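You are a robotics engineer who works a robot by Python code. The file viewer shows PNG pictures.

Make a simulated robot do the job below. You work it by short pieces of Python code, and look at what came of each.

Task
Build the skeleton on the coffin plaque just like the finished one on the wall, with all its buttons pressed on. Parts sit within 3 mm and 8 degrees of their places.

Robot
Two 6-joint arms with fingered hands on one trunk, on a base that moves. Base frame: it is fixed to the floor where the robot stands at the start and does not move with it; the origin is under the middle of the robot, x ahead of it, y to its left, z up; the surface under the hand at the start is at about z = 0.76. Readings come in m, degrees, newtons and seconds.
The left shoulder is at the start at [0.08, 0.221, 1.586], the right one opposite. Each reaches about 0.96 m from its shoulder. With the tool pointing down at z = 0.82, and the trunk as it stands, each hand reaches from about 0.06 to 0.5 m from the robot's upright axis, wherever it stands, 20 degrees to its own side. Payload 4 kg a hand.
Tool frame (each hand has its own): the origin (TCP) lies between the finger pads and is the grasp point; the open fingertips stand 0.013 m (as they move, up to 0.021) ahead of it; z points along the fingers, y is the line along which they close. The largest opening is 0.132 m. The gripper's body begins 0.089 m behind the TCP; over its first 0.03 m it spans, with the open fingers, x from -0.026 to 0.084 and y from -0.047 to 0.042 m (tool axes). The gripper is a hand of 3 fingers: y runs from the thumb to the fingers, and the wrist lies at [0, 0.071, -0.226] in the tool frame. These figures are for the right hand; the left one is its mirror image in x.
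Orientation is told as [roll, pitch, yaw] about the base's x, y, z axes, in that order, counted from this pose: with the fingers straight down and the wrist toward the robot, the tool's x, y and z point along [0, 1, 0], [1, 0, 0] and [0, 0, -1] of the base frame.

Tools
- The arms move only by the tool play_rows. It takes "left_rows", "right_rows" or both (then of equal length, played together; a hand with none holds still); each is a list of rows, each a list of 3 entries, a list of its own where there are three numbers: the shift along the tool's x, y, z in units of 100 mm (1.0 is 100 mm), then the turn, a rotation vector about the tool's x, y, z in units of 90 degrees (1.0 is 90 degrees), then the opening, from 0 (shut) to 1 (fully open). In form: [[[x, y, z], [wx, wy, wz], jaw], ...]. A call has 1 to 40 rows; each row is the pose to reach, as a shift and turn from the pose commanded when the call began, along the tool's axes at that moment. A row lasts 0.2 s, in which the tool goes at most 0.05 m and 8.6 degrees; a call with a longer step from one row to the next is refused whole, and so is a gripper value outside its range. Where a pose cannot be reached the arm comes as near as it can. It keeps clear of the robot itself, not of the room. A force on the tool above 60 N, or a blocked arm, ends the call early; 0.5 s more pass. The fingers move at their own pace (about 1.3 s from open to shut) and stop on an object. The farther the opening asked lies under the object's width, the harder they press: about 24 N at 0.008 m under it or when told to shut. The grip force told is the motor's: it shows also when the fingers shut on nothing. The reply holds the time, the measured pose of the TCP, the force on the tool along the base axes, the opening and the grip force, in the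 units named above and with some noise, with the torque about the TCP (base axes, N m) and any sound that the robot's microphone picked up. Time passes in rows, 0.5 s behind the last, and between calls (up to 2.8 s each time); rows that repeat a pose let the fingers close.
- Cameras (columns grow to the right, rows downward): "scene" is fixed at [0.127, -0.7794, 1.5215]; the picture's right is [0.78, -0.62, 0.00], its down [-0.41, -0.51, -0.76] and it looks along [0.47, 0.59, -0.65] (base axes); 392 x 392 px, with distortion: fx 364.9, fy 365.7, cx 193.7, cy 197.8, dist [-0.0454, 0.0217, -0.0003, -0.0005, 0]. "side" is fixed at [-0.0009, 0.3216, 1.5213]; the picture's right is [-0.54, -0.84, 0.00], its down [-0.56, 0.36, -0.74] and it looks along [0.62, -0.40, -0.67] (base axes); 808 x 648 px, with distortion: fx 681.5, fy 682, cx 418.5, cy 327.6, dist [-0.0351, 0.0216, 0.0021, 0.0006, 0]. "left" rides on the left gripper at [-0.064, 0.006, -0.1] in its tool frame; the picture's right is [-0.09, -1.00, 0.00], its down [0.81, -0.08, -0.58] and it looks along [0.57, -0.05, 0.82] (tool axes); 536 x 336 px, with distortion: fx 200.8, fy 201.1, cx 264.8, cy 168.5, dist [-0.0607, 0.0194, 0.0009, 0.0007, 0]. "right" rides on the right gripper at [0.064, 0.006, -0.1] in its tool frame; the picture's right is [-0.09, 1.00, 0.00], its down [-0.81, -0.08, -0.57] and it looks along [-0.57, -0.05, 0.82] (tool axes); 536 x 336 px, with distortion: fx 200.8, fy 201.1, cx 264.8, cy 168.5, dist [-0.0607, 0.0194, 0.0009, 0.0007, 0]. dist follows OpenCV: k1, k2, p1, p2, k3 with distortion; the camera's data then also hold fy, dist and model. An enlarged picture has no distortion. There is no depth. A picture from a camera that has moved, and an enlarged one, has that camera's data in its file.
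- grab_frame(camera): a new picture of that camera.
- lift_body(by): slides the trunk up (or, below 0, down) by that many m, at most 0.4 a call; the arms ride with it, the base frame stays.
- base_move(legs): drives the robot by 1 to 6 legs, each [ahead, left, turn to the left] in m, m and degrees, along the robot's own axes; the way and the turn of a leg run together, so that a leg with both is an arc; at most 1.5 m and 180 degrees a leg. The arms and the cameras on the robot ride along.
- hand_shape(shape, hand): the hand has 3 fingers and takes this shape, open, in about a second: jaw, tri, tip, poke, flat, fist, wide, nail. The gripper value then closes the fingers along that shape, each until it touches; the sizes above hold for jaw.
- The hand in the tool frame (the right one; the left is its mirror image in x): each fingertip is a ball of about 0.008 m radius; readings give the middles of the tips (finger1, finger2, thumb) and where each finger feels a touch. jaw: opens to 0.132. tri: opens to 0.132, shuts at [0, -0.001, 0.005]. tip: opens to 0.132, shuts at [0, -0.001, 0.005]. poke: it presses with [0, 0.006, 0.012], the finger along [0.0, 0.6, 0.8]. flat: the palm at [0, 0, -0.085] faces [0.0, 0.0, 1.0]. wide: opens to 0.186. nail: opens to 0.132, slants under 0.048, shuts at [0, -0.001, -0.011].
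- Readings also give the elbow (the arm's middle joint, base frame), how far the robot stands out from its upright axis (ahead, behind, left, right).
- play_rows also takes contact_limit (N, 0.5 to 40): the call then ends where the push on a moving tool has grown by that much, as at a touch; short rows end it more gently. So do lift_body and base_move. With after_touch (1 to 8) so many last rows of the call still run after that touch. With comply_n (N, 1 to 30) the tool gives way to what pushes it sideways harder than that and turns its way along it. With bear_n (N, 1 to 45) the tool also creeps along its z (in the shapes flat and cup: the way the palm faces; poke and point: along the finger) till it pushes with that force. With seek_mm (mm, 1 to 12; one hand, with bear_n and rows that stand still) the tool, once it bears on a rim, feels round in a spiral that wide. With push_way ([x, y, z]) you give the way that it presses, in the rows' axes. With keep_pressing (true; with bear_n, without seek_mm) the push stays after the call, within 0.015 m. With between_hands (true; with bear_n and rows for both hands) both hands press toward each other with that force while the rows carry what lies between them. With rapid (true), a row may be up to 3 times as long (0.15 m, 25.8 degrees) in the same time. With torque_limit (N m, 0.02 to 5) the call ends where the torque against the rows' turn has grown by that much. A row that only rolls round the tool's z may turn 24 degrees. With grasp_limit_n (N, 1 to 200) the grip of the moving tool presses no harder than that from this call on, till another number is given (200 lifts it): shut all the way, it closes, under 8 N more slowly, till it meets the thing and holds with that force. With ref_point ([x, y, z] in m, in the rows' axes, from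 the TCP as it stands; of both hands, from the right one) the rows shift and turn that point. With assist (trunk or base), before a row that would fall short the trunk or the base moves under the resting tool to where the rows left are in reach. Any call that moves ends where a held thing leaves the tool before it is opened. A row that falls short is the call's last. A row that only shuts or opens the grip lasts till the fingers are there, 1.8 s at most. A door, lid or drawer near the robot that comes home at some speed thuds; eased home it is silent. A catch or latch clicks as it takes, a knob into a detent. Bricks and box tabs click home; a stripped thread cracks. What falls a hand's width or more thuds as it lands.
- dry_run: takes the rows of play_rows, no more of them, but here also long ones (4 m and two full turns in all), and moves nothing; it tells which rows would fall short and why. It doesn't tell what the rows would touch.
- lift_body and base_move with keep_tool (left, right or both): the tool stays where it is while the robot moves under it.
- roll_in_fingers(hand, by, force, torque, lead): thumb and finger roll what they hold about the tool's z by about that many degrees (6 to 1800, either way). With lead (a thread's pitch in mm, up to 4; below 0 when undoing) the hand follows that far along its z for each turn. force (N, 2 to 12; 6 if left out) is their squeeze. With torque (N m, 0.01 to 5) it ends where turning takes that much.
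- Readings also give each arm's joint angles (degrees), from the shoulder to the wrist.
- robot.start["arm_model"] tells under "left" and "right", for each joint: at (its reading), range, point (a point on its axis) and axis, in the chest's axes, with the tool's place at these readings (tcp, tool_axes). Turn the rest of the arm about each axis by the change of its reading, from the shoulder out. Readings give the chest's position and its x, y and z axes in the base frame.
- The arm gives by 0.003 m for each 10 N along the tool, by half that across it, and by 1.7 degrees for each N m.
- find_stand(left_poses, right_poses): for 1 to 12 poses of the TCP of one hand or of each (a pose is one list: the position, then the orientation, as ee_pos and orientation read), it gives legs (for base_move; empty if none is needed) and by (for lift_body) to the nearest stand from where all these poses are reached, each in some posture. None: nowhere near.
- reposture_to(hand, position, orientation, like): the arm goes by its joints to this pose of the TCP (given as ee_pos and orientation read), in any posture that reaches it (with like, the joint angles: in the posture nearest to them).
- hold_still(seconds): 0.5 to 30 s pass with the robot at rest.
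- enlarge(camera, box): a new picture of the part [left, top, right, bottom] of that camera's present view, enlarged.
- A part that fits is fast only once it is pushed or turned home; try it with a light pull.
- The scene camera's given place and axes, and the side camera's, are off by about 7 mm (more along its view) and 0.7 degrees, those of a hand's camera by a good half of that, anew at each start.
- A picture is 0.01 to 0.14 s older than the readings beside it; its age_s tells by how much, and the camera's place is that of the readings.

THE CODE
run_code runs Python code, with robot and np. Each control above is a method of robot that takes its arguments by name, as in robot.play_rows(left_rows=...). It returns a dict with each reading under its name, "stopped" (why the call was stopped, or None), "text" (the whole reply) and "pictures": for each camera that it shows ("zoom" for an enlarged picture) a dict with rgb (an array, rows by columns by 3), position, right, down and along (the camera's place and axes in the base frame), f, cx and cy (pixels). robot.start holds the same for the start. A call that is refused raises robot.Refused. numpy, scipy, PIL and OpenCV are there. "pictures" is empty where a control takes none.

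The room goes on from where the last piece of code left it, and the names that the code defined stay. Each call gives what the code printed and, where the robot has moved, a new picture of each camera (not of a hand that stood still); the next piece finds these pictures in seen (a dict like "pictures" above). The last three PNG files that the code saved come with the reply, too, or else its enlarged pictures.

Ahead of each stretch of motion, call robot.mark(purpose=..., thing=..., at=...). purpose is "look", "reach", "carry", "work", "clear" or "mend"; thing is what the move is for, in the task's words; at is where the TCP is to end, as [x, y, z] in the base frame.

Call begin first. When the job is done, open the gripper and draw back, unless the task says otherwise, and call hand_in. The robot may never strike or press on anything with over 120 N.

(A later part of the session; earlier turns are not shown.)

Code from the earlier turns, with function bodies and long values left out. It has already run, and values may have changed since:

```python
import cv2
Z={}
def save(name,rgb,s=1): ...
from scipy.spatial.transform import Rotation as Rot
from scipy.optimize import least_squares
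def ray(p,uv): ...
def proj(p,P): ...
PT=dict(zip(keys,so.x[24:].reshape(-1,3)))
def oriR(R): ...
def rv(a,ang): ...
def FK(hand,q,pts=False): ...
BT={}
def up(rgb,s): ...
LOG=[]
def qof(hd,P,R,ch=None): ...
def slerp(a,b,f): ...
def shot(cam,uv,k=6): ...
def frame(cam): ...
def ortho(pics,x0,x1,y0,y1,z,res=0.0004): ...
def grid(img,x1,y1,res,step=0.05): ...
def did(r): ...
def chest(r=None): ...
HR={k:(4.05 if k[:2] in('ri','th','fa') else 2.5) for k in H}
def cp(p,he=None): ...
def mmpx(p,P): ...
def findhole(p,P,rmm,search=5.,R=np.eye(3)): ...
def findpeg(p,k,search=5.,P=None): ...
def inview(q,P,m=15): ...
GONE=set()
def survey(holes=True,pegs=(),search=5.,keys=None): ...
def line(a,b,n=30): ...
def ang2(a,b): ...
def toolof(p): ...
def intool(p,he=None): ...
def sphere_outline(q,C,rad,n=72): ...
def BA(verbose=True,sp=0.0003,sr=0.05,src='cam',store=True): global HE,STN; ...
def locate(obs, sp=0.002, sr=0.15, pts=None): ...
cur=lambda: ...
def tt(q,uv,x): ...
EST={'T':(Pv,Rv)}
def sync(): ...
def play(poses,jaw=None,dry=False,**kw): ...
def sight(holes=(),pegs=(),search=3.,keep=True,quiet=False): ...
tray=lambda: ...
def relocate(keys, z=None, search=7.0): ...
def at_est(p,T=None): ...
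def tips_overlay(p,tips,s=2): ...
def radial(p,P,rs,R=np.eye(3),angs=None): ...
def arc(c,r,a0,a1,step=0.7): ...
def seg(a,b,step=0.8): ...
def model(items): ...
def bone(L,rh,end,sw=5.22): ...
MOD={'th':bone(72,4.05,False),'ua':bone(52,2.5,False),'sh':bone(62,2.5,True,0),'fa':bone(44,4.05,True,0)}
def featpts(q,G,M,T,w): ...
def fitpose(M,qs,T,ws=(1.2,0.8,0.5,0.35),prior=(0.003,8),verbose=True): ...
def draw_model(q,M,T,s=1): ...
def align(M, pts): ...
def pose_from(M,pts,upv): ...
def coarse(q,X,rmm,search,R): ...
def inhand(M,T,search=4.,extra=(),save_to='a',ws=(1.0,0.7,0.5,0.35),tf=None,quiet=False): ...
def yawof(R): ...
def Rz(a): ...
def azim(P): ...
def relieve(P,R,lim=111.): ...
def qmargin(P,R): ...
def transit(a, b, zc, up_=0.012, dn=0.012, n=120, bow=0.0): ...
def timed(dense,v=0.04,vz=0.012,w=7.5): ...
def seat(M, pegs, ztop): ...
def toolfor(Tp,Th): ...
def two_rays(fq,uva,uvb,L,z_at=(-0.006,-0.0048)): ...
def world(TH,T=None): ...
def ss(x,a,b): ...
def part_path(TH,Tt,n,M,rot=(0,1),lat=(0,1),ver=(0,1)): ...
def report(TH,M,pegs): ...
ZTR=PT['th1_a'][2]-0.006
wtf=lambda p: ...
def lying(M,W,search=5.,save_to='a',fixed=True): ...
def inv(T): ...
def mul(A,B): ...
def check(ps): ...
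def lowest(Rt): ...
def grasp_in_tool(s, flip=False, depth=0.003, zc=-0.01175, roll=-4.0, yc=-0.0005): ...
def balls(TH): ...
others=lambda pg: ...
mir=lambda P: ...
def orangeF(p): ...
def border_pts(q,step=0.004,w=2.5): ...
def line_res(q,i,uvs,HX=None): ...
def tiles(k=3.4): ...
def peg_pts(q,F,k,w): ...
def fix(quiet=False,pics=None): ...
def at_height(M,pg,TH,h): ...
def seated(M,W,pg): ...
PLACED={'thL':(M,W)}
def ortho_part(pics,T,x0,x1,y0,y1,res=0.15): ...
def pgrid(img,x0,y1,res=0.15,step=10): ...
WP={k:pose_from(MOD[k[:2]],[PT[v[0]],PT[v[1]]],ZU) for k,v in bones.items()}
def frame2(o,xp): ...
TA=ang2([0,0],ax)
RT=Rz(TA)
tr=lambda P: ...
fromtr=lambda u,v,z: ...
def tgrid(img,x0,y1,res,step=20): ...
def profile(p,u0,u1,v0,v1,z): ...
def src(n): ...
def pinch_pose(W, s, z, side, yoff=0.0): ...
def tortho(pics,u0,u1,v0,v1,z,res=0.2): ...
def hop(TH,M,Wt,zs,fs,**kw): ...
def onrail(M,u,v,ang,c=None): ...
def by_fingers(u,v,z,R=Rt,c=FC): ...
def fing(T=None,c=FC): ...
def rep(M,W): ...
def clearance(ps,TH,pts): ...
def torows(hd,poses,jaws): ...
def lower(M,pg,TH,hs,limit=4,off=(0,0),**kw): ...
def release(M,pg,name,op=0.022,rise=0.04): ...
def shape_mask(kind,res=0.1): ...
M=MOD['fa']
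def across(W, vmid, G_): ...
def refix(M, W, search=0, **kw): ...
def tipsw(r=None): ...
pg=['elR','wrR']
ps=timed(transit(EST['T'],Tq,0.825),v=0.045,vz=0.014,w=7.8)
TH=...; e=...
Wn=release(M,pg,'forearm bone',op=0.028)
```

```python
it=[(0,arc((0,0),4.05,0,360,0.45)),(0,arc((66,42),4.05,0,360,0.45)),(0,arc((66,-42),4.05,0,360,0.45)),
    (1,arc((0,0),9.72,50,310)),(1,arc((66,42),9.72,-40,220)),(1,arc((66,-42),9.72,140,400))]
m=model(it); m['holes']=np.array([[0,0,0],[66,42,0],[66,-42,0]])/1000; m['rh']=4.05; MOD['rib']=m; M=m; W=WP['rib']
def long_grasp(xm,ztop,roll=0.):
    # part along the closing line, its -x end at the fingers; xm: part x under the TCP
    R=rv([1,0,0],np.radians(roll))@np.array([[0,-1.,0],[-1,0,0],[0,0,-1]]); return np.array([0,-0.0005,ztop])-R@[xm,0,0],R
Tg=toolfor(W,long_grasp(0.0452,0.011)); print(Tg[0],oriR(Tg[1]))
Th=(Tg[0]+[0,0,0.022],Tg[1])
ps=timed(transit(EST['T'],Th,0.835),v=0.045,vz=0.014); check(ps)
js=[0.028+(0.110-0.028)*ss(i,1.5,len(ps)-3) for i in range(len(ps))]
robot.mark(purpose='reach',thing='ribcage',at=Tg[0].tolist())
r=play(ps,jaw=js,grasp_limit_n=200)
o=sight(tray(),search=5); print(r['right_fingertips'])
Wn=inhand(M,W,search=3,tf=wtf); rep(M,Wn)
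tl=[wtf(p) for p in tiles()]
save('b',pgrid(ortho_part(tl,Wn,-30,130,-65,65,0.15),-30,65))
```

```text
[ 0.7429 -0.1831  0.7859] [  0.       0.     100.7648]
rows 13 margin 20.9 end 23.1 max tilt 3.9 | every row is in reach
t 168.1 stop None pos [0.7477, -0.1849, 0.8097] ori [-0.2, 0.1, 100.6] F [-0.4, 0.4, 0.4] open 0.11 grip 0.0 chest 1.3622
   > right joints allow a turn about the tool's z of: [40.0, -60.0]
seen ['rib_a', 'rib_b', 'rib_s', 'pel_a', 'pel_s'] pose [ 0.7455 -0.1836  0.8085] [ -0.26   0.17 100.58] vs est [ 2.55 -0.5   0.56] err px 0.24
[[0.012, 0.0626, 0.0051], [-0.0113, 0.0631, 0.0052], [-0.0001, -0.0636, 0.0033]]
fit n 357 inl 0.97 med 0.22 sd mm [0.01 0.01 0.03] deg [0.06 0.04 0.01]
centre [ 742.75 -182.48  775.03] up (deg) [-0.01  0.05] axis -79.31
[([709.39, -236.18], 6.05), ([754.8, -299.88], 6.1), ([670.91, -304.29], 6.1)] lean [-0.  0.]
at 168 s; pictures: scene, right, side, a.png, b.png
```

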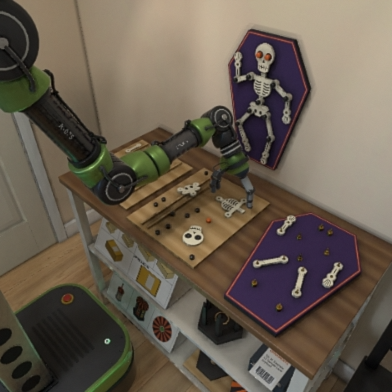

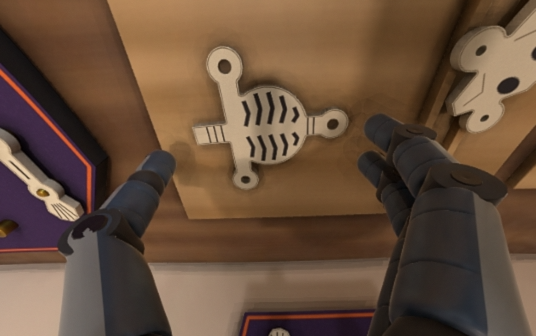

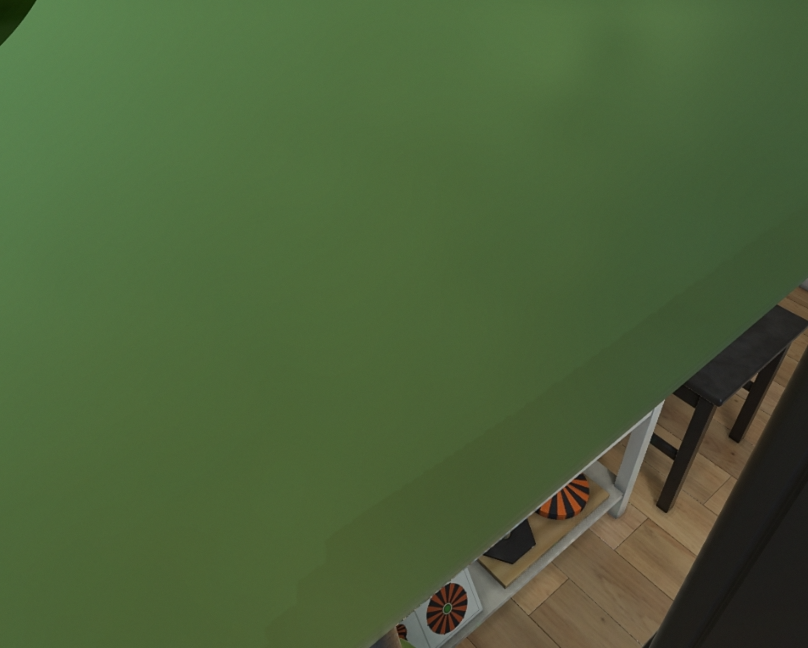

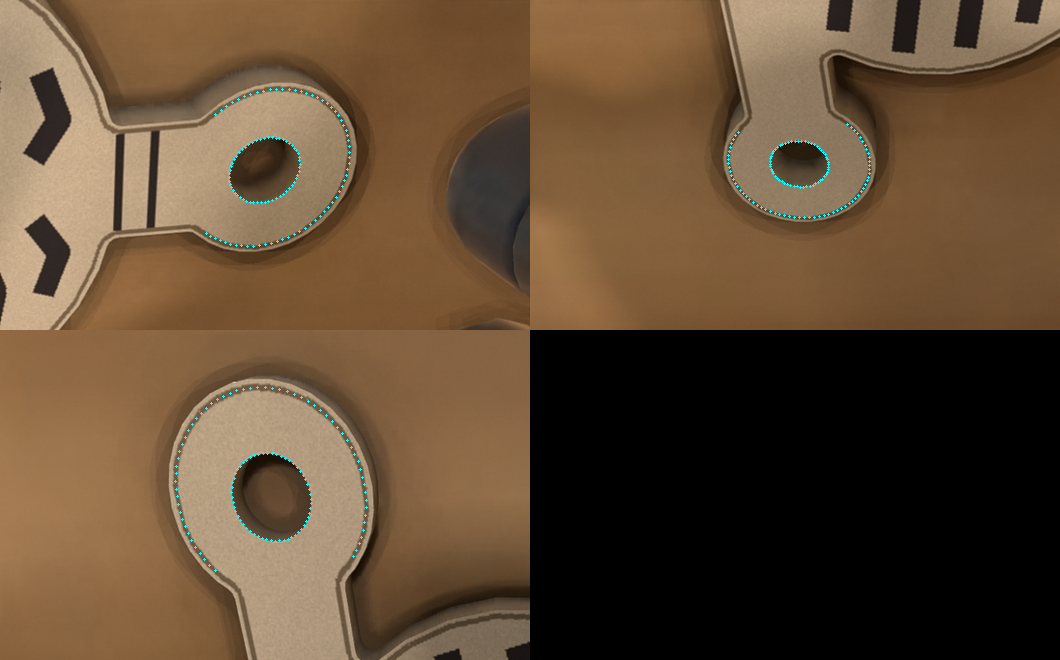

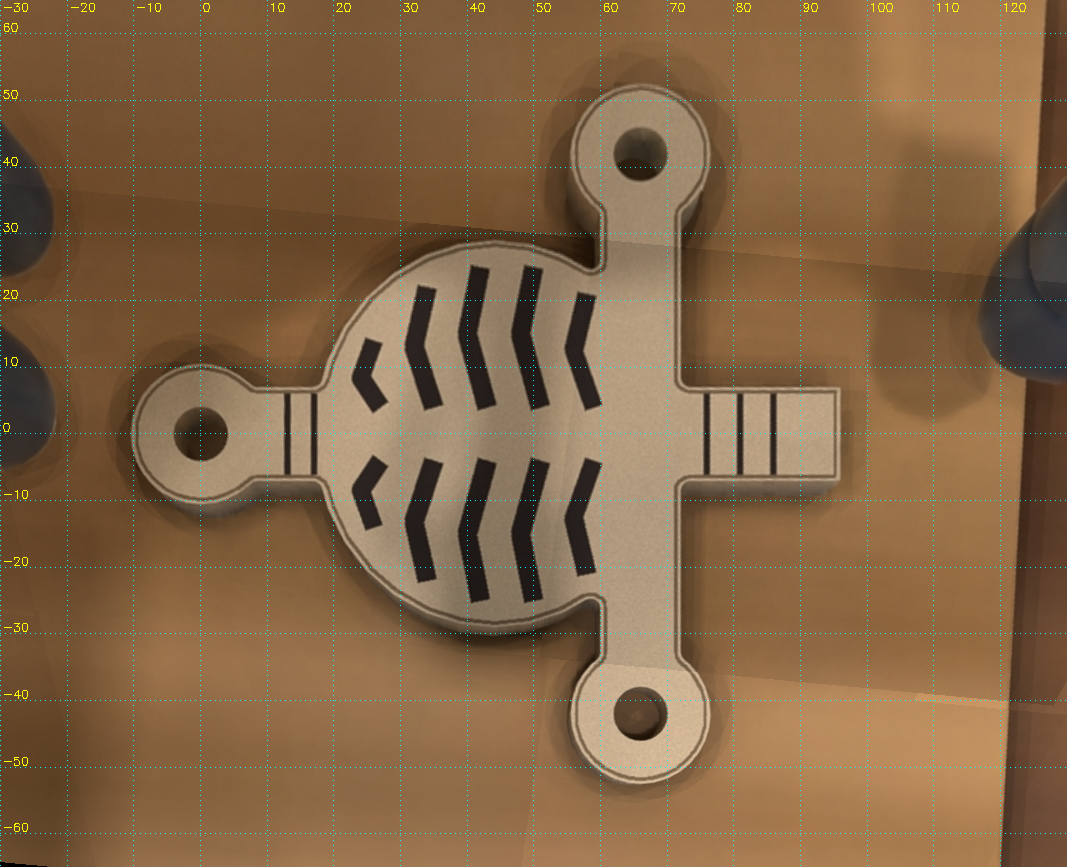

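```python
for x in LOG:
    if 0.03<x['right_opening']<0.129: print(x['t'],x['right_opening'],np.round(np.array(x['right_fingertips'])*1000,1).tolist())
p=shot('right',(400,150),3.2); p2=shot('right',(135,185),3.2)
save('a',np.hstack([tips_overlay(p2,r['right_fingertips'],1),tips_overlay(p,r['right_fingertips'],1)]))
save('b',tortho(tl,640,830,-460,-150,ZTR,0.3))
```

```text
168.1 0.11 [[12.0, 62.6, 5.1], [-11.3, 63.1, 5.2], [-0.1, -63.6, 3.3]]
at 168 s; pictures: a.png, b.png
```

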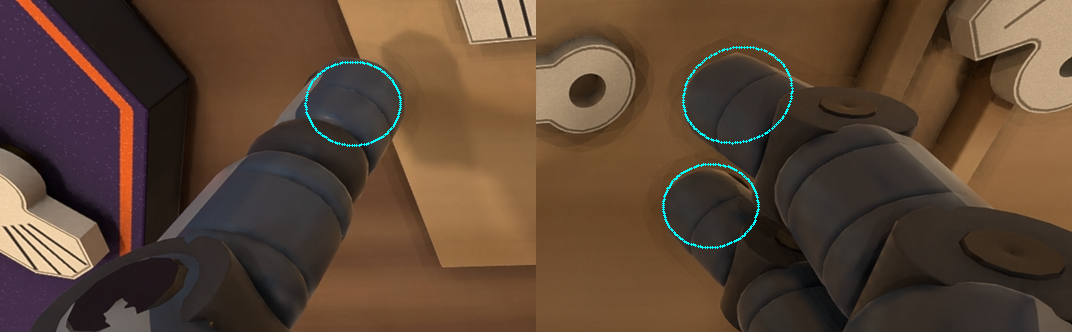

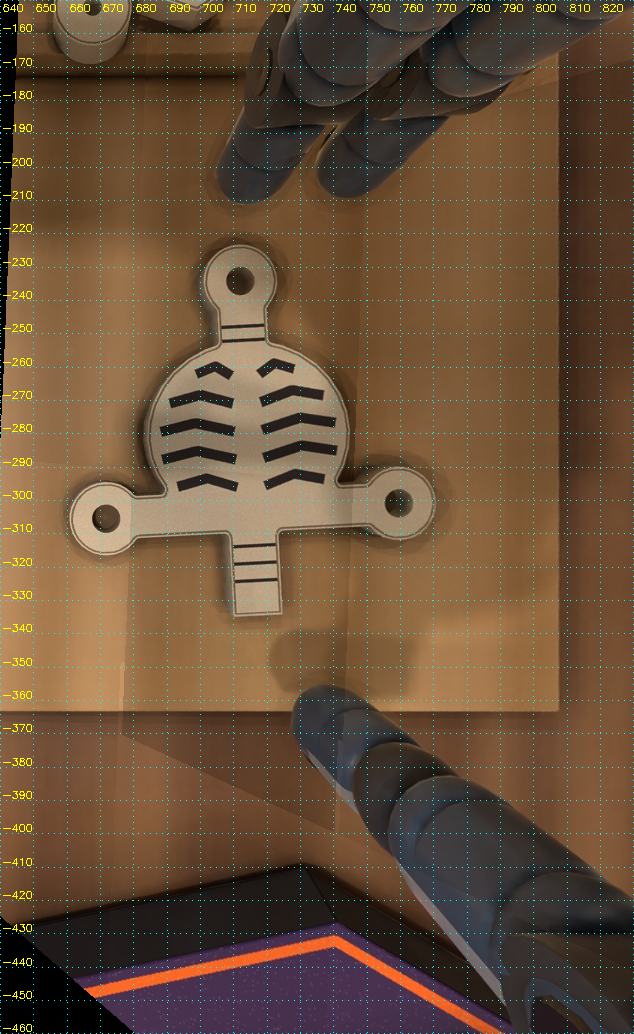

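```python
ps_=shot('scene',(265,100),2.4); save('a',ps_['rgb'],2)
pr_=shot('right',(320,305),3); save('b',pr_['rgb'],2)
pl_=frame('left'); 
xs=np.arange(-15,100,.2); ys=np.arange(-55,55,.2); X,Y=np.meshgrid(xs,ys)
m=(X**2+Y**2<110)|((X>0)&(X<96)&(abs(Y)<7))|(((X-44)/27)**2+(Y/29)**2<1)|((abs(X-66)<6)&(abs(Y)<42))|((X-66)**2+(abs(Y)-42)**2<110)
m&=~((X**2+Y**2<16.4)|((X-66)**2+(abs(Y)-42)**2<16.4)); print(X[m].mean(),m.sum()*.04)
for k in ('wall1','wall2','wall3'): print(k,Z[k]['cam'],np.round(Z[k]['position'],3),Z[k]['rgb'].shape)
print(r['text'])
```

```text
48.75008522916624 4200.4400000000005
wall1 side [-0.001  0.322  1.521] (648, 808, 3)
wall2 scene [ 0.127 -0.779  1.522] (392, 392, 3)
wall3 side [-0.001  0.322  1.521] (648, 808, 3)
t: 168.1
left_ee_pos: [0.4723, 0.5556, 0.9026]
left_orientation: [-0.3, -50.2, 41.4]
left_contact_force: [-0.2, -0.1, 0.1]
left_ft_torque: [0.0, 0.0, 0.02]
left_opening: 0.132
left_grasp_force: 0.1
left_shape: jaw
left_fingertips: [[-0.0124, 0.0742, 0.005], [0.012, 0.0746, 0.0055], [-0.0001, -0.0749, 0.0041]]
left_joint angles: [33.5, -15.6, 0.0, 130.8, 0.3, -104.9, -0.3]
left_elbow: [0.1298, 0.255, 0.9931]
right_ee_pos: [0.7477, -0.1849, 0.8097]
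right_orientation: [-0.2, 0.1, 100.6]
right_contact_force: [-0.4, 0.4, 0.4]
right_ft_torque: [0.0, -0.02, 0.01]
right_opening: 0.11
right_grasp_force: 0.0
right_shape: nail
right_fingertips: [[0.012, 0.0626, 0.0051], [-0.0113, 0.0631, 0.0052], [-0.0001, -0.0636, 0.0033]]
right_joint angles: [5.4, 17.7, 0.0, 81.8, -39.6, -92.0, -102.0]
right_elbow: [0.3901, -0.1305, 1.0157]
right joints allow a turn about the tool's z of: [40.0, -60.0]
trunk travel left (down, up): [-0.615, 0.225]
robot x, y, heading: [0.1285, 0.0677, 8.3]
stands out: [0.621, 0.29, 0.485, 0.416]
chest position: [0.1316, 0.0694, 1.3622]
chest axes: [[0.99, 0.1407, -0.0018], [-0.1407, 0.99, 0.0], [0.0018, 0.0003, 1.0]]
at 168 s; pictures: a.png, b.png
```

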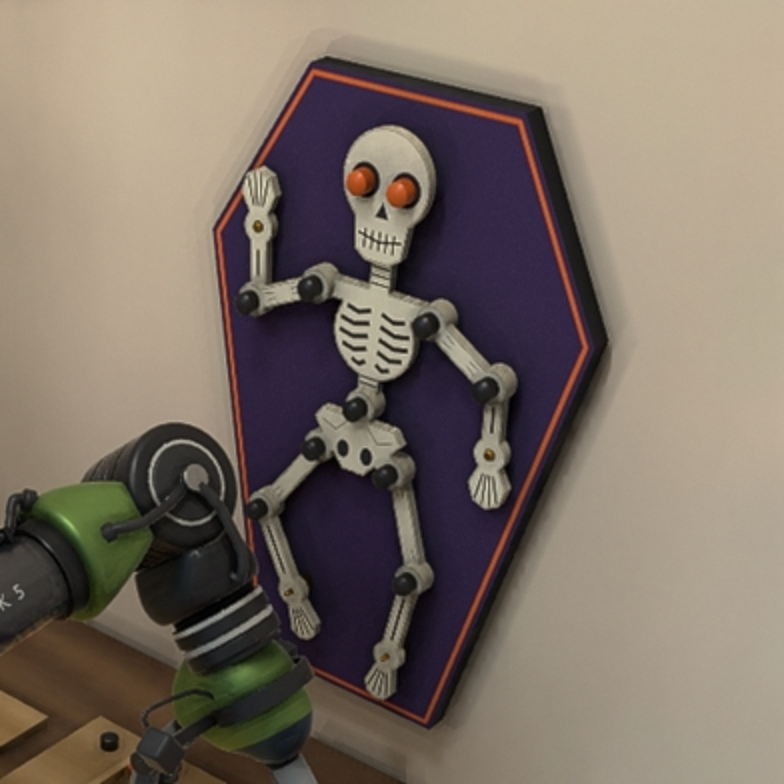

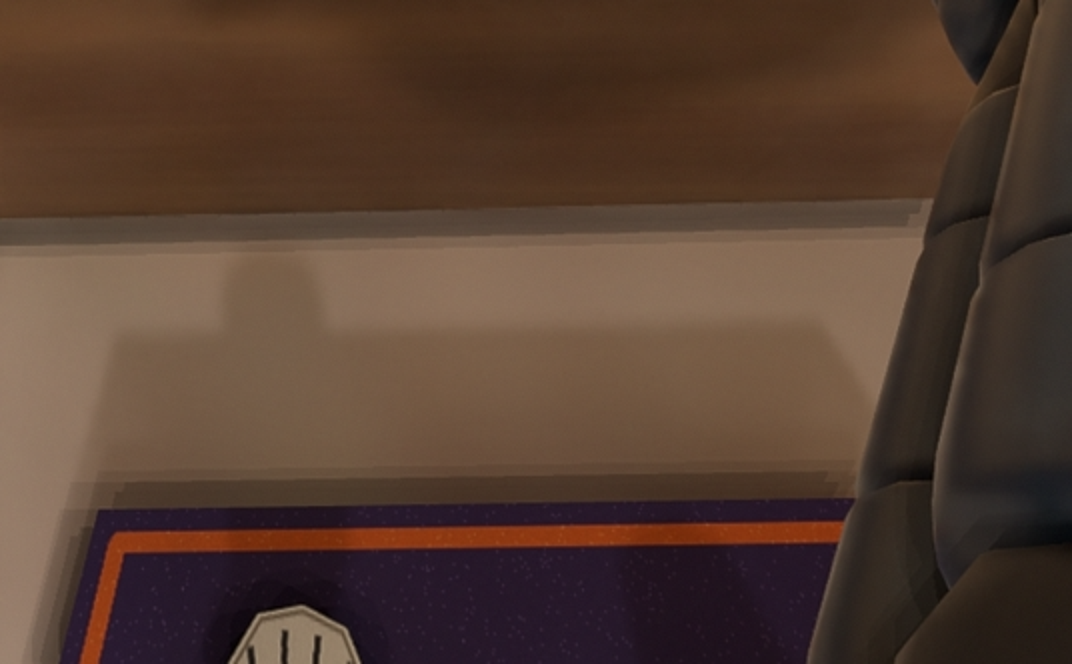

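```python
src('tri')
qs_,qr_=cp(ps_),wtf(pr_)
def tri2(obs):
    A_=np.zeros((3,3)); b_=np.zeros(3)
    for q,uv in obs:
        o,d=ray(q,uv); Pm=np.eye(3)-np.outer(d,d); A_+=Pm; b_+=Pm@o
    X_=np.linalg.solve(A_,b_); return X_,[np.round(proj(q,X_)[0]-uv,1) for q,uv in obs]
C_,e_=tri2([(qs_,np.array([429,719])/2),(qr_,np.array([117,542])/2)]); print(C_,tr(C_),e_)
def onu(q,uv,u):
    o,d=ray(q,uv); n_=RT[:,0]; return o+d*(u/1000-o@n_)/(d@n_)
for nm,uv,du in (('knR',(405,583),30),('foot',(380,690),17),('hipR',(385,476),30),('elR',(485,388),30),('handR',(490,500),11),('cornerR',(590,345),0),('cornerL',(216,230),0)):
    X_=onu(qs_,np.array(uv)/2,tr(C_)[0]-du); print(nm,np.round(tr(X_)),round(X_[2],3))
```

```text
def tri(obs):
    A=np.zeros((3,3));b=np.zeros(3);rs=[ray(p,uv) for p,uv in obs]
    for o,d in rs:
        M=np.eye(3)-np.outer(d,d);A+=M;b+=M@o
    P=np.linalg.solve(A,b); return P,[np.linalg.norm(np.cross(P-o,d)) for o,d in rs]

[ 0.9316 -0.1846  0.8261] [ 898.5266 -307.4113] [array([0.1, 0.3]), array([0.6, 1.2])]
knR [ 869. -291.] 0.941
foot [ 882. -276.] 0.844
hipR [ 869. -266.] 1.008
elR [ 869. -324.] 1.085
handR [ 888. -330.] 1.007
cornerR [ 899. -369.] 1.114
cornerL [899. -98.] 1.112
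at 168 s; pictures: none, as the robot has not moved
```

```python
def armpts(P,R,q=None):
    # surface points of wrist, flange and hand in the base frame
    q=qof('right',P,R) if q is None else q; c,hdg=chest(); Rc=Rz(hdg); Pf,Rf,pp=FK('right',q,True); pp=[c+Rc@x for x in pp]
    w=P+R@[0,0.071,-0.226]; fa=pp[4]-pp[3]; fa/=np.linalg.norm(fa); h7=R@[0,-0.638,0.77]; ax=np.cross(fa,h7); ax/=np.linalg.norm(ax); e2=np.cross(ax,fa); out=[]
    t=np.linspace(0,2*np.pi,28,endpoint=False)
    for s in (-0.042,0,0.042): out+=list(w+ax*s+0.037*(np.outer(np.cos(t),fa)+np.outer(np.sin(t),e2)))
    e3=np.cross(ax,h7)
    for s,rr in ((0.04,0.040),(0.08,0.036),(0.125,0.04)): out+=list(w+h7*s+rr*(np.outer(np.cos(t),ax)+np.outer(np.sin(t),e3)))
    for z,rr in ((-0.125,0.045),(-0.095,0.045)): out+=list(P+np.c_[rr*np.cos(t),rr*np.sin(t),np.full(28,z)]@R.T)
    out+=list(P+np.array([[0.088,y,z] for y in (-0.02,0.03) for z in (-0.125,-0.09)])@R.T)
    return np.array(out)
q_=np.array(r['right_joint angles']); A_=armpts(*EST['T'],q_)
p=shot('scene',(225,135),3.5); img=up(p['rgb'],2)
for u,v in (proj(cp(p),A_)+.5)*2-.5: cv2.circle(img,(int(u),int(v)),1,(0,255,255),-1)
save('a',img)
def wallclear(P,R,op=0.11):
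    A_=np.vstack([armpts(P,R),P+np.array([[x,s*(op/2+0.022),z] for x in (-.022,.022) for s in (-1,1) for z in (0,-0.04)])@R.T]); U=A_@RT*1000
    d=np.maximum(np.c_[866-U[:,0],np.maximum(-375-U[:,1],U[:,1]+90),815-U[:,2]],0); return round(min(np.linalg.norm(d,axis=1).min(),(915-U[:,0]).min()) if (np.linalg.norm(d,axis=1)>0).all() else (866-U[:,0]).min(),1)
def ribat(uc,vc,al): R=Rz(TA-90-al); return fromtr(uc,vc,ZTR+0.006)-R@[0.0487,0,0],R
for al in (30,35,40):
  for pit in (0,-5,-8,5,8):
    T_=toolfor(ribat(793,-328,al),long_grasp(0.0452,0.0)); T_=(T_[0],T_[1]@rv([0,1,0],np.radians(pit)))
    print(al,pit,round(yawof(T_[1]),1),'margin',round(qmargin(*T_),1),'wall',wallclear(*T_) if qof('right',*T_) is not None else None)
```

```text
30 0 67.7 margin 2.3 wall -4.7
30 -5 67.7 margin 17.6 wall 15.0
30 -8 67.7 margin 23.9 wall 18.5
30 5 67.7 margin -99 wall None
30 8 67.7 margin -99 wall None
35 0 62.7 margin -99 wall None
35 -5 62.7 margin 11.9 wall 8.0
35 -8 62.7 margin 20.2 wall 13.3
35 5 62.7 margin -99 wall None
35 8 62.7 margin -99 wall None
40 0 57.7 margin -99 wall None
40 -5 57.7 margin 6.3 wall 1.1
40 -8 57.7 margin 14.2 wall 8.5
40 5 57.7 margin -99 wall None
40 8 57.7 margin -99 wall None
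at 168 s; pictures: a.png
```

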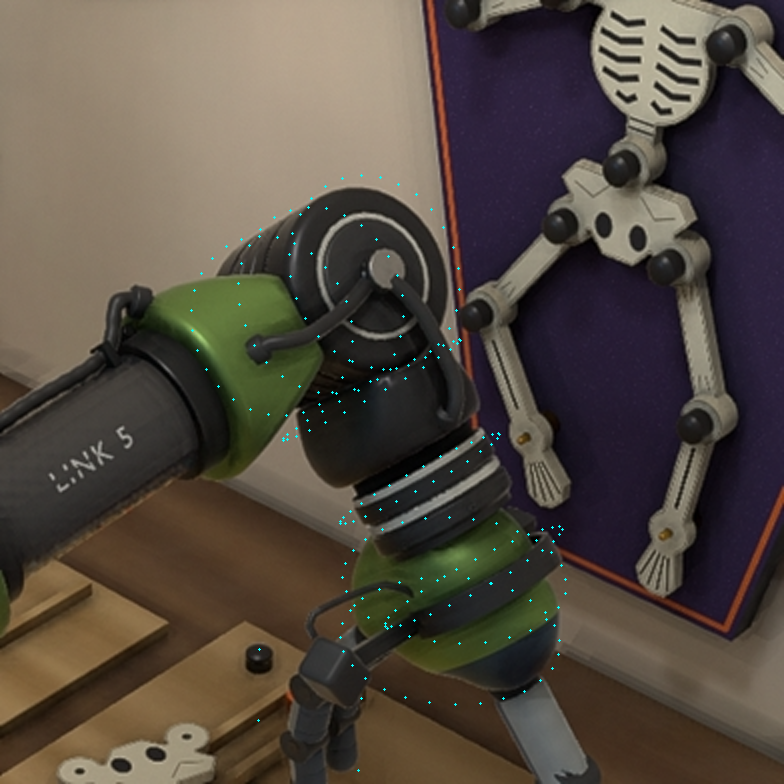

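```python
W=WP['rib']=Wn
Tg=toolfor(W,long_grasp(0.0452,0.0065,roll=0.8)); a=EST['T']; print((Tg[0][2]-ZTR)*1000)
ps=[(np.r_[Tg[0][:2],ZTR+z/1000],Tg[1]) for z in (34,28,23,19,16.5,14.5,13,11.5,10)]
r=play(ps,jaw=[0.109,0.108,0.107]+[0.106]*6,contact_limit=2.)
o=sight(tray(),keep=False); TH=inhand(M,mul(inv(EST['T']),W),search=0); balls(TH); tipsw()
```

```text
12.588789400038491
t 170.4 stop stopped in row 9 (right hand): the force on the tool changed by as much as was asked; the commanded pose now lies on the row's line, as far along as the tool got pos [0.7457, -0.1845, 0.7825] ori [0.2, -1.0, 100.7] F [-0.2, -0.5, 1.0] open 0.1057 grip 0.0 chest 1.3622
   > right_touch: [-, -, [0.0003, -0.0618, 0.0125]]
   > right joints allow a turn about the tool's z of: [50.0, -60.0]
   > stopped in row 9 (right hand): the force on the tool changed by as much as was asked; the commanded pose now lies on the row's line, as far along as the tool got
seen ['rib_a', 'rib_b', 'rib_s'] pose [ 0.7425 -0.1834  0.7824] [  0.03  -0.84 100.64] vs est [-0.97 -0.15  1.11] err px 0.05
fit n 348 inl 0.95 med 0.25 sd mm [0.01 0.01 0.02] deg [0.03 0.03 0.01]
centre [-0.4   0.73  7.37] up (deg) [0.06 0.91] axis -90.08
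balls in part [[-16.3, -12.5, 3.4], [-16.3, 12.2, 3.2], [106.8, -0.4, 1.8]]
tips [[696.0, -220.5, 9.5], [720.6, -219.2, 9.2], [714.6, -342.8, 8.0]]
at 170 s; pictures: scene, right, side, a.png
```

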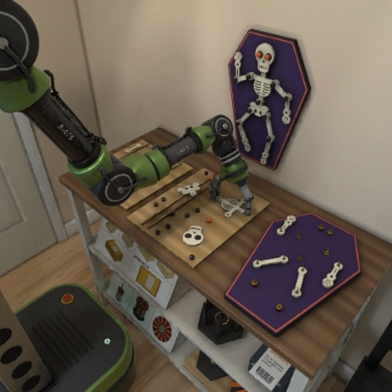

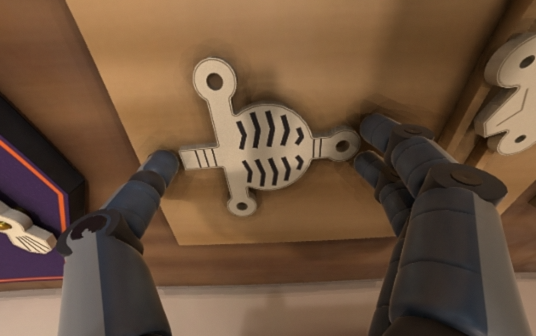

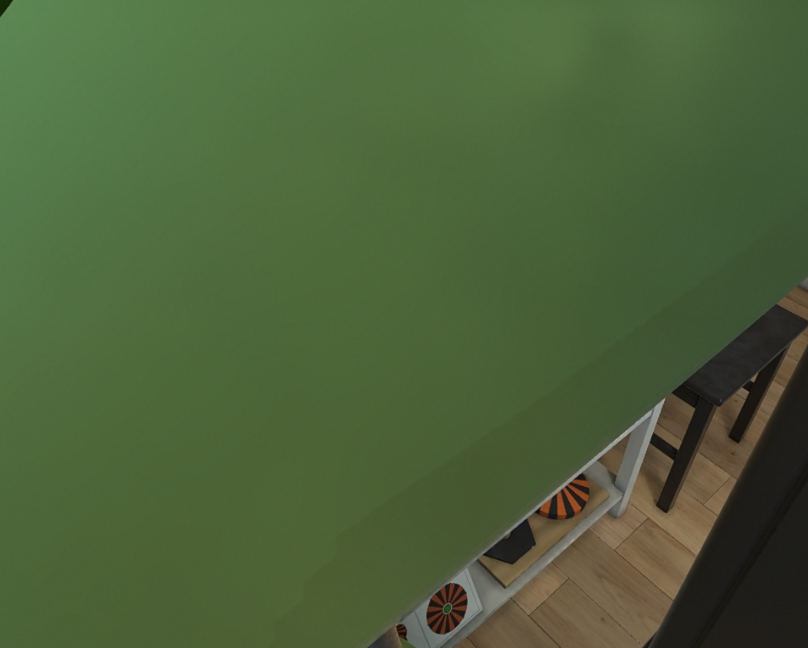

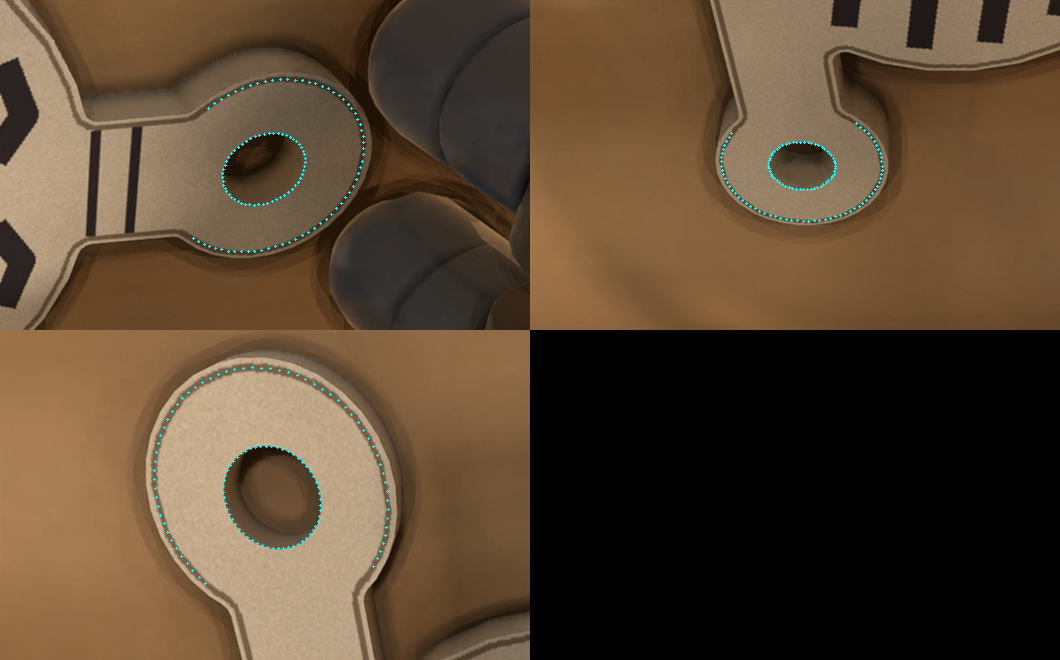

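```python
a=EST['T']; b=toolfor(W,long_grasp(0.0452,0.0070,roll=0.25)); print(np.round((b[0]-a[0])*1000,2))
r=play([b,b],jaw=[0.104,0.0],grasp_limit_n=3)
o=sight([k for k in tray() if k[:3]!='rib'],keep=False) if False else None
TH=refix(M,W,search=3); balls(TH); tipsw()
```

```text
[ 0.41  0.19 -0.38]
t 171.5 stop None pos [0.7443, -0.1853, 0.7825] ori [0.3, -0.2, 100.7] F [1.1, -0.2, 1.6] open 0.0989 grip 2.9 chest 1.3623
   > right_touch: [[0.009, 0.0528, 0.0079], [-0.0073, 0.0525, 0.0084], [-0.0002, -0.0515, 0.0078]]
   > right joints allow a turn about the tool's z of: [50.0, -60.0]
fit n 328 inl 0.95 med 0.26 sd mm [0.01 0.01 0.02] deg [0.04 0.03 0.01]
centre [-0.97  0.67  7.76] up (deg) [0.15 0.3 ] axis -90.55
refix [-0.96 -0.15  0.75] tcp [ 710.77 -280.86] 13.84
balls in part [[-11.9, -12.4, 1.5], [-11.8, 12.4, 3.1], [102.0, -1.5, 4.1]]
tips [[695.8, -225.0, 7.4], [720.6, -223.7, 9.1], [713.8, -338.1, 10.2]]
at 172 s; pictures: scene, right, side, a.png
```

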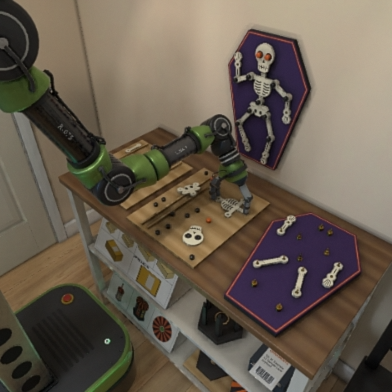

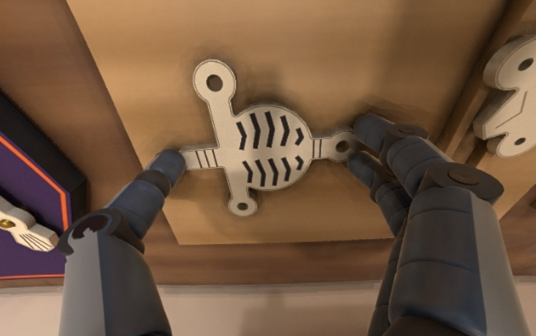

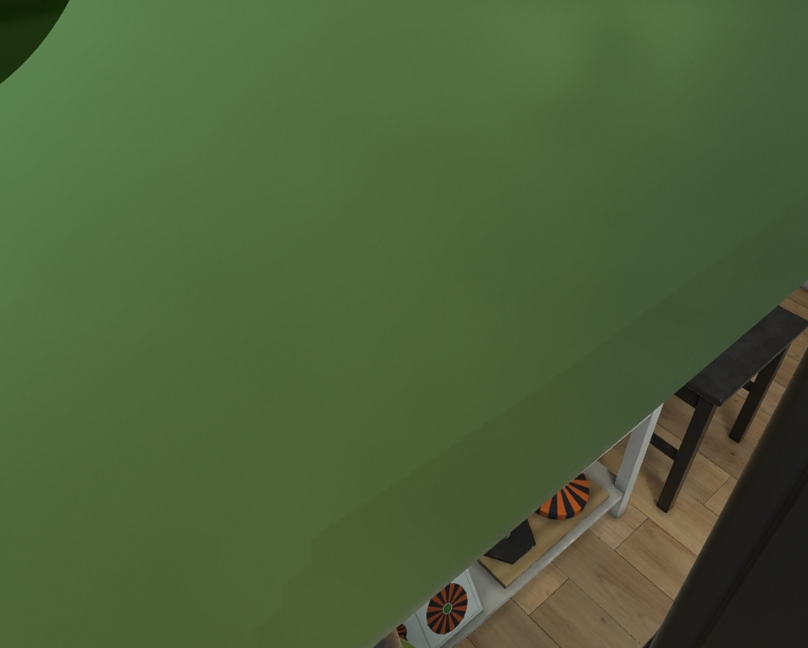

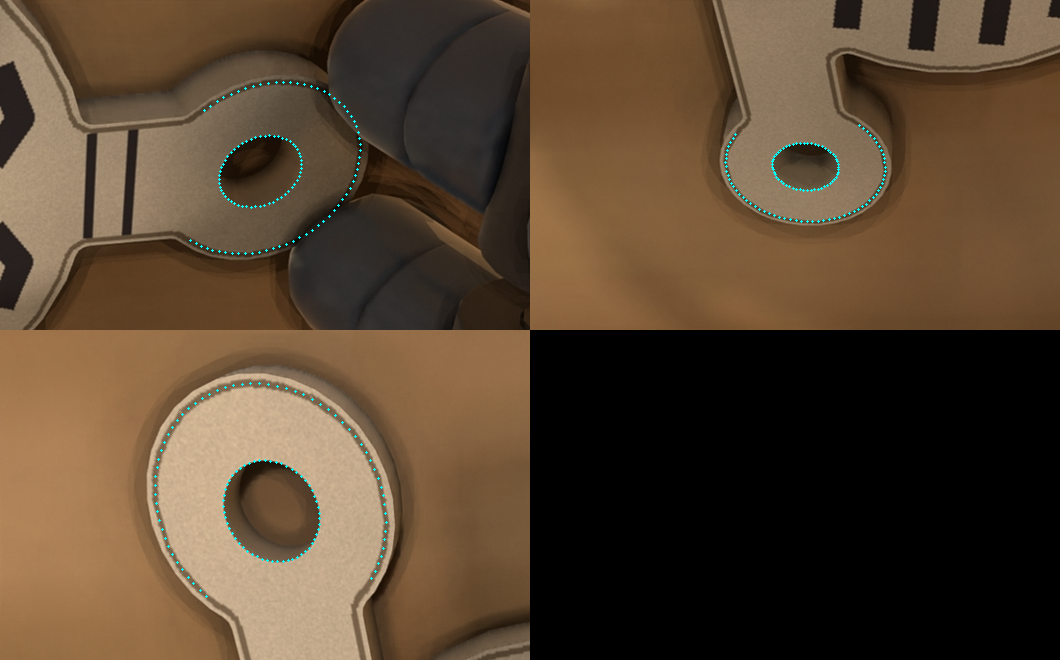

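```python
a=EST['T']; W0_=world(TH); cm=np.array([0.0487,0,0]); W1_=ribat(797,-328,30); c0,c1=W0_[0]+W0_[1]@cm,W1_[0]+W1_[1]@cm
def pitched(T,ang,c=(0,0,0.005)):
    R=T[1]@rv([0,1,0],np.radians(ang)); c=np.array(c); return T[0]+T[1]@c-R@c,R
ps=[]
for i in range(1,11):
    f=ss(i/10,-0.12,1.04); f=(f-ss(0,-0.12,1.04))/(ss(1,-0.12,1.04)-ss(0,-0.12,1.04))
    R=slerp(W0_,W1_,f)[1]; T_=toolfor((c0+(c1-c0)*f-R@cm,R),TH); ps.append(pitched(T_,-4.5*ss(f,0.6,1.0)))
check(ps); print([wallclear(*p_,op=0.1) for p_ in ps])
robot.mark(purpose='work',thing='ribcage',at=ps[-1][0].tolist())
r=play(ps,bear_n=2.3); GONE.add('rib')
o=sight(tray(),keep=False,search=5)
TH=inhand(M,TH,search=5); balls(TH); rep(M,world(TH)); tipsw(); print('COM',tr(world(TH)[0]+world(TH)[1]@cm))
```

```text
rows 10 margin 17.0 end 17.0 max tilt 4.4 | every row is in reach
[np.float64(104.4), np.float64(96.1), np.float64(82.1), np.float64(66.2), np.float64(49.9), np.float64(35.5), np.float64(27.2), np.float64(20.7), np.float64(14.6), np.float64(10.3)]
t 174.2 stop None pos [0.838, -0.2159, 0.785] ori [-4.0, -0.2, 67.4] F [-0.1, -0.5, 2.4] open 0.0958 grip 2.8 chest 1.3622
   > right_touch: [[0.0083, 0.053, 0.0096], [-0.0069, 0.052, 0.0103], [0.0001, -0.0514, 0.009]]
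   > right joints allow a turn about the tool's z of: [20.0, -100.0]
nothing seen
fit n 196 inl 0.67 med 0.61 sd mm [0.02 0.01 0.06] deg [0.07 0.08 0.02]
centre [-0.17  1.67 10.22] up (deg) [-2.18  0.84] axis -89.83
balls in part [[-10.4, -12.4, 5.5], [-9.2, 11.6, 6.7], [101.7, -0.2, 5.3]]
[([825.58, -287.03], 5.38), ([828.25, -365.19], 7.45), ([755.9, -322.59], 4.78)] lean [-1.3  1.5]
tips [[820.0, -271.6, 10.3], [840.1, -284.8, 12.3], [773.7, -374.4, 11.8]]
COM [ 800.8596 -328.9863]
at 174 s; pictures: scene, right, side, a.png
```

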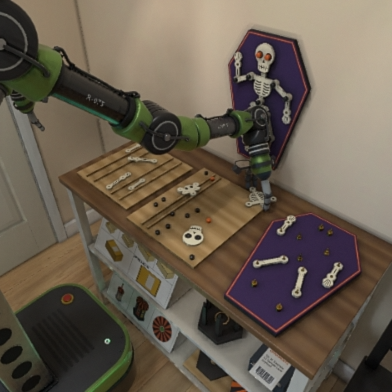

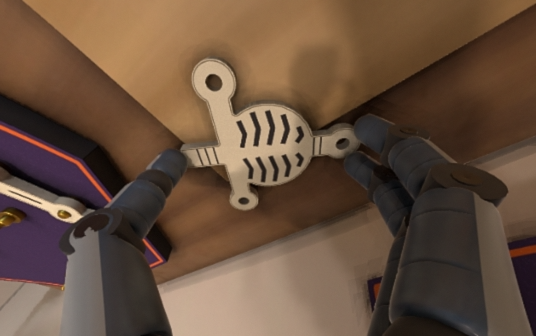

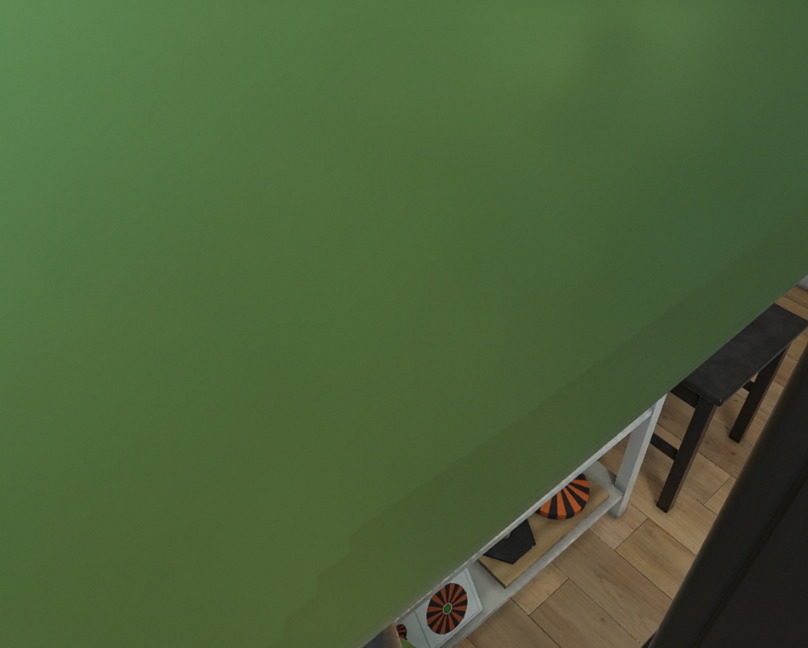

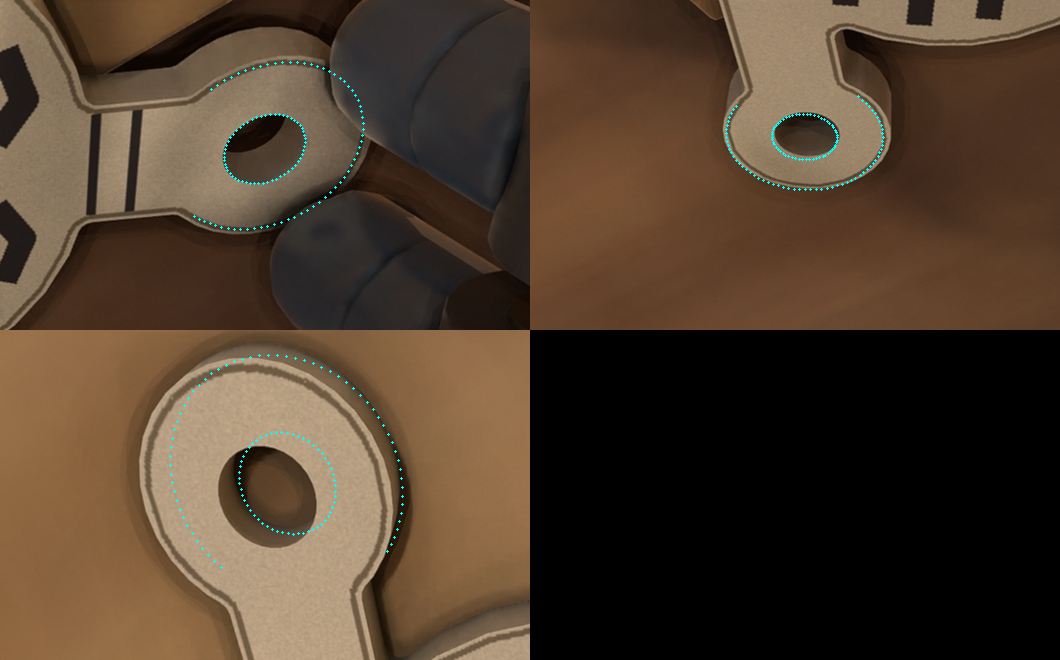

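```python
def pnp(M,T,search=5.,tf=None):
    tf=tf or intool; f=frame('right'); fq=tf(f); ob=[]
    for hp_ in M['holes']:
        X=T[0]+T[1]@hp_; q=tf(shot('right',proj(fq,X)[0])); uv,sc=coarse(q,X,M['rh'],search,T[1]); ob.append((q,uv))
    c0=M['holes'].mean(0); mk=lambda x:(lambda R:(T[0]+T[1]@c0+x[:3]-R@c0,R))(Rot.from_rotvec(x[3:]).as_matrix()@T[1])
    so=least_squares(lambda x:np.r_[np.concatenate([proj(q,mk(x)[0]+mk(x)[1]@h_)[0]-uv for (q,uv),h_ in zip(ob,M['holes'])])/1.5,x[:3]/0.004,x[3:]/np.radians(5)],np.zeros(6),x_scale=0.001)
    return mk(so.x)
Wl=world(TH); Wl=(Wl[0],Rz(np.degrees(np.arctan2(Wl[1][1,0],Wl[1][0,0]))))
TH=inhand(M,pnp(M,mul(inv(EST['T']),Wl)),search=0,ws=(1.5,1,0.7,0.5,0.35)); balls(TH)
fix(); rep(M,world(TH)); tipsw(); print('COM',tr(world(TH)[0]+world(TH)[1]@cm))
tl=[wtf(p) for p in tiles()]
save('b',tortho(tl,720,870,-410,-240,ZTR,0.2))
```

```text
fit n 335 inl 0.93 med 0.24 sd mm [0.01 0.01 0.02] deg [0.03 0.03 0.01]
centre [-0.17  1.04  9.27] up (deg) [-4.25  0.21] axis -90.9
balls in part [[-11.3, -11.5, 3.5], [-9.6, 12.5, 5.5], [100.9, -1.4, 4.9]]
fix: lines [3, 4] pegs ['shL'] med 0.14 sd [0.3  0.29 0.52] pose [ 0.8343 -0.2135  0.7842] [-4.15 -0.15 67.31] vs est [-3.71  2.43 -0.85]
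[([821.19, -284.27], 5.93), ([825.27, -362.39], 5.93), ([752.15, -321.05], 6.07)] lean [0.1 0. ]
tips [[816.8, -268.7, 9.4], [836.8, -282.0, 11.4], [770.3, -371.4, 11.0]]
COM [ 797.2203 -326.6577]
at 174 s; pictures: a.png, b.png
```

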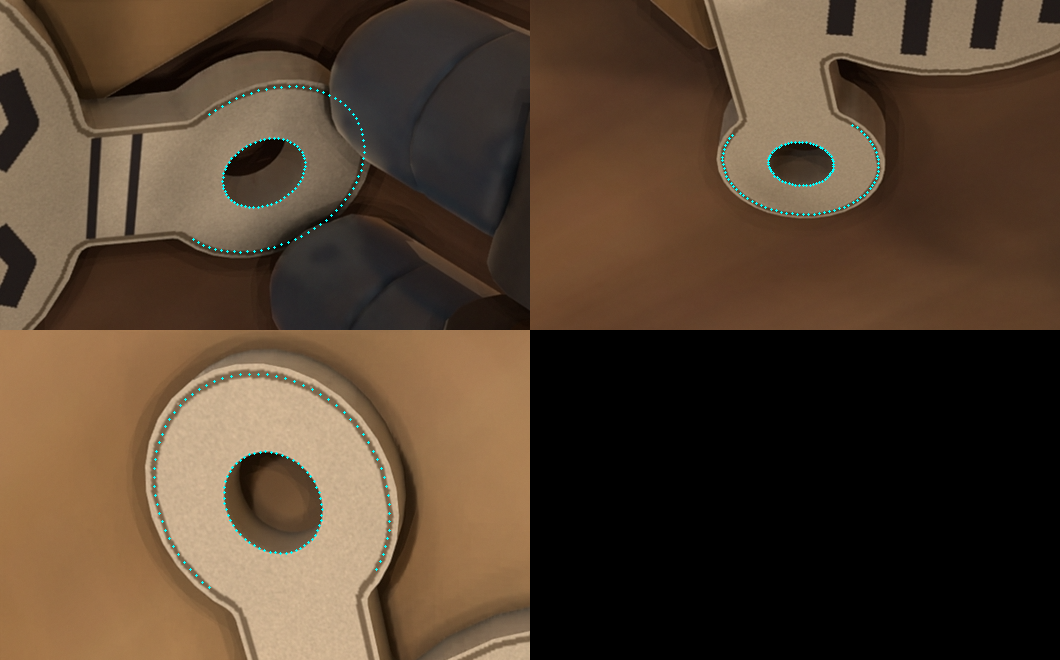

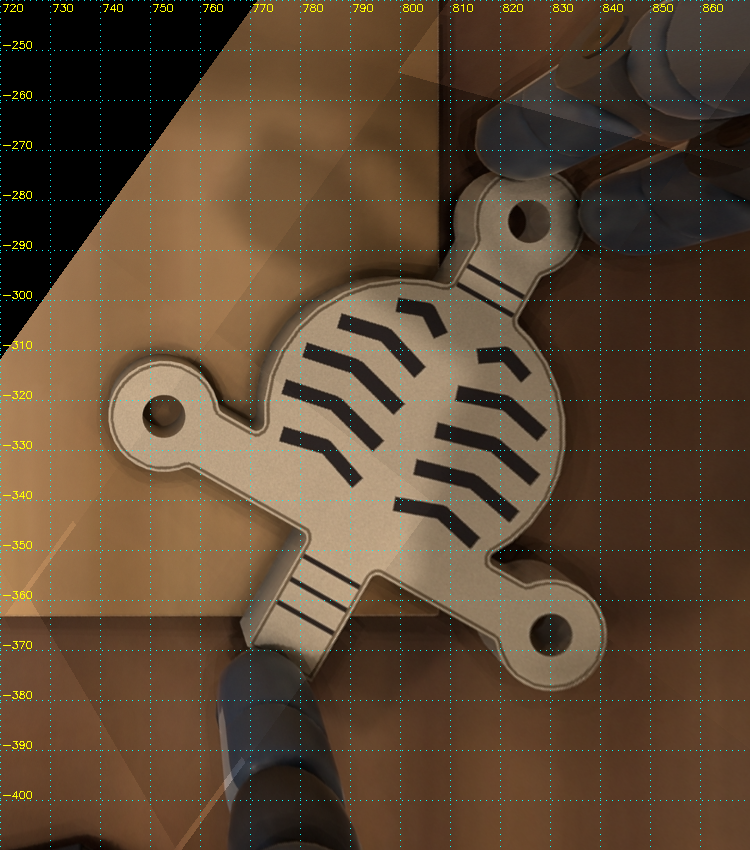

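```python
a=EST['T']; Wc=world(TH)
ps=[a,(a[0]+[0,0,-0.003],a[1]),(a[0]+[0,0,-0.006],a[1]),(a[0]+[0,0,-0.0069],a[1]),(a[0]+[0,0,-0.0069],a[1])]
robot.mark(purpose='reach',thing='ribcage',at=ps[-1][0].tolist())
r=play(ps,jaw=[0.106,0.106,0.106,0.105,0.0],grasp_limit_n=6)
TH=inhand(M,pnp(M,mul(inv(EST['T']),Wc)),search=0,ws=(1.5,1,0.7,0.5,0.35)); balls(TH)
fix(); rep(M,world(TH)); tipsw()
```

```text
t 177.0 stop None pos [0.8358, -0.2161, 0.7765] ori [-4.0, -0.2, 67.4] F [0.6, 0.6, -0.1] open 0.0986 grip 6.1 chest 1.3618
   > right_touch: [[0.0076, 0.0537, 0.0052], [-0.0083, 0.0532, 0.005], [0.0006, -0.0515, 0.0032]]
   > right joints allow a turn about the tool's z of: [20.0, -100.0]
fit n 340 inl 0.94 med 0.24 sd mm [0.01 0.01 0.02] deg [0.03 0.02 0.01]
centre [-1.98  0.85  1.64] up (deg) [-4.33  0.33] axis -90.28
balls in part [[-11.4, -13.1, -4.0], [-13.1, 10.9, -2.3], [102.6, -1.8, -3.0]]
fix: lines [3, 4] pegs ['shL'] med 0.16 sd [0.31 0.33 0.51] pose [ 0.8335 -0.2144  0.776 ] [-4.15 -0.02 67.34] vs est [-0.79 -0.95 -1.2 ]
[([821.65, -286.15], 5.37), ([824.91, -364.32], 5.59), ([752.22, -322.21], 5.86)] lean [0.3 0.2]
tips [[816.0, -269.7, 1.4], [837.7, -280.3, 2.9], [768.6, -374.0, 2.9]]
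at 177 s; pictures: scene, right, side, a.png
```

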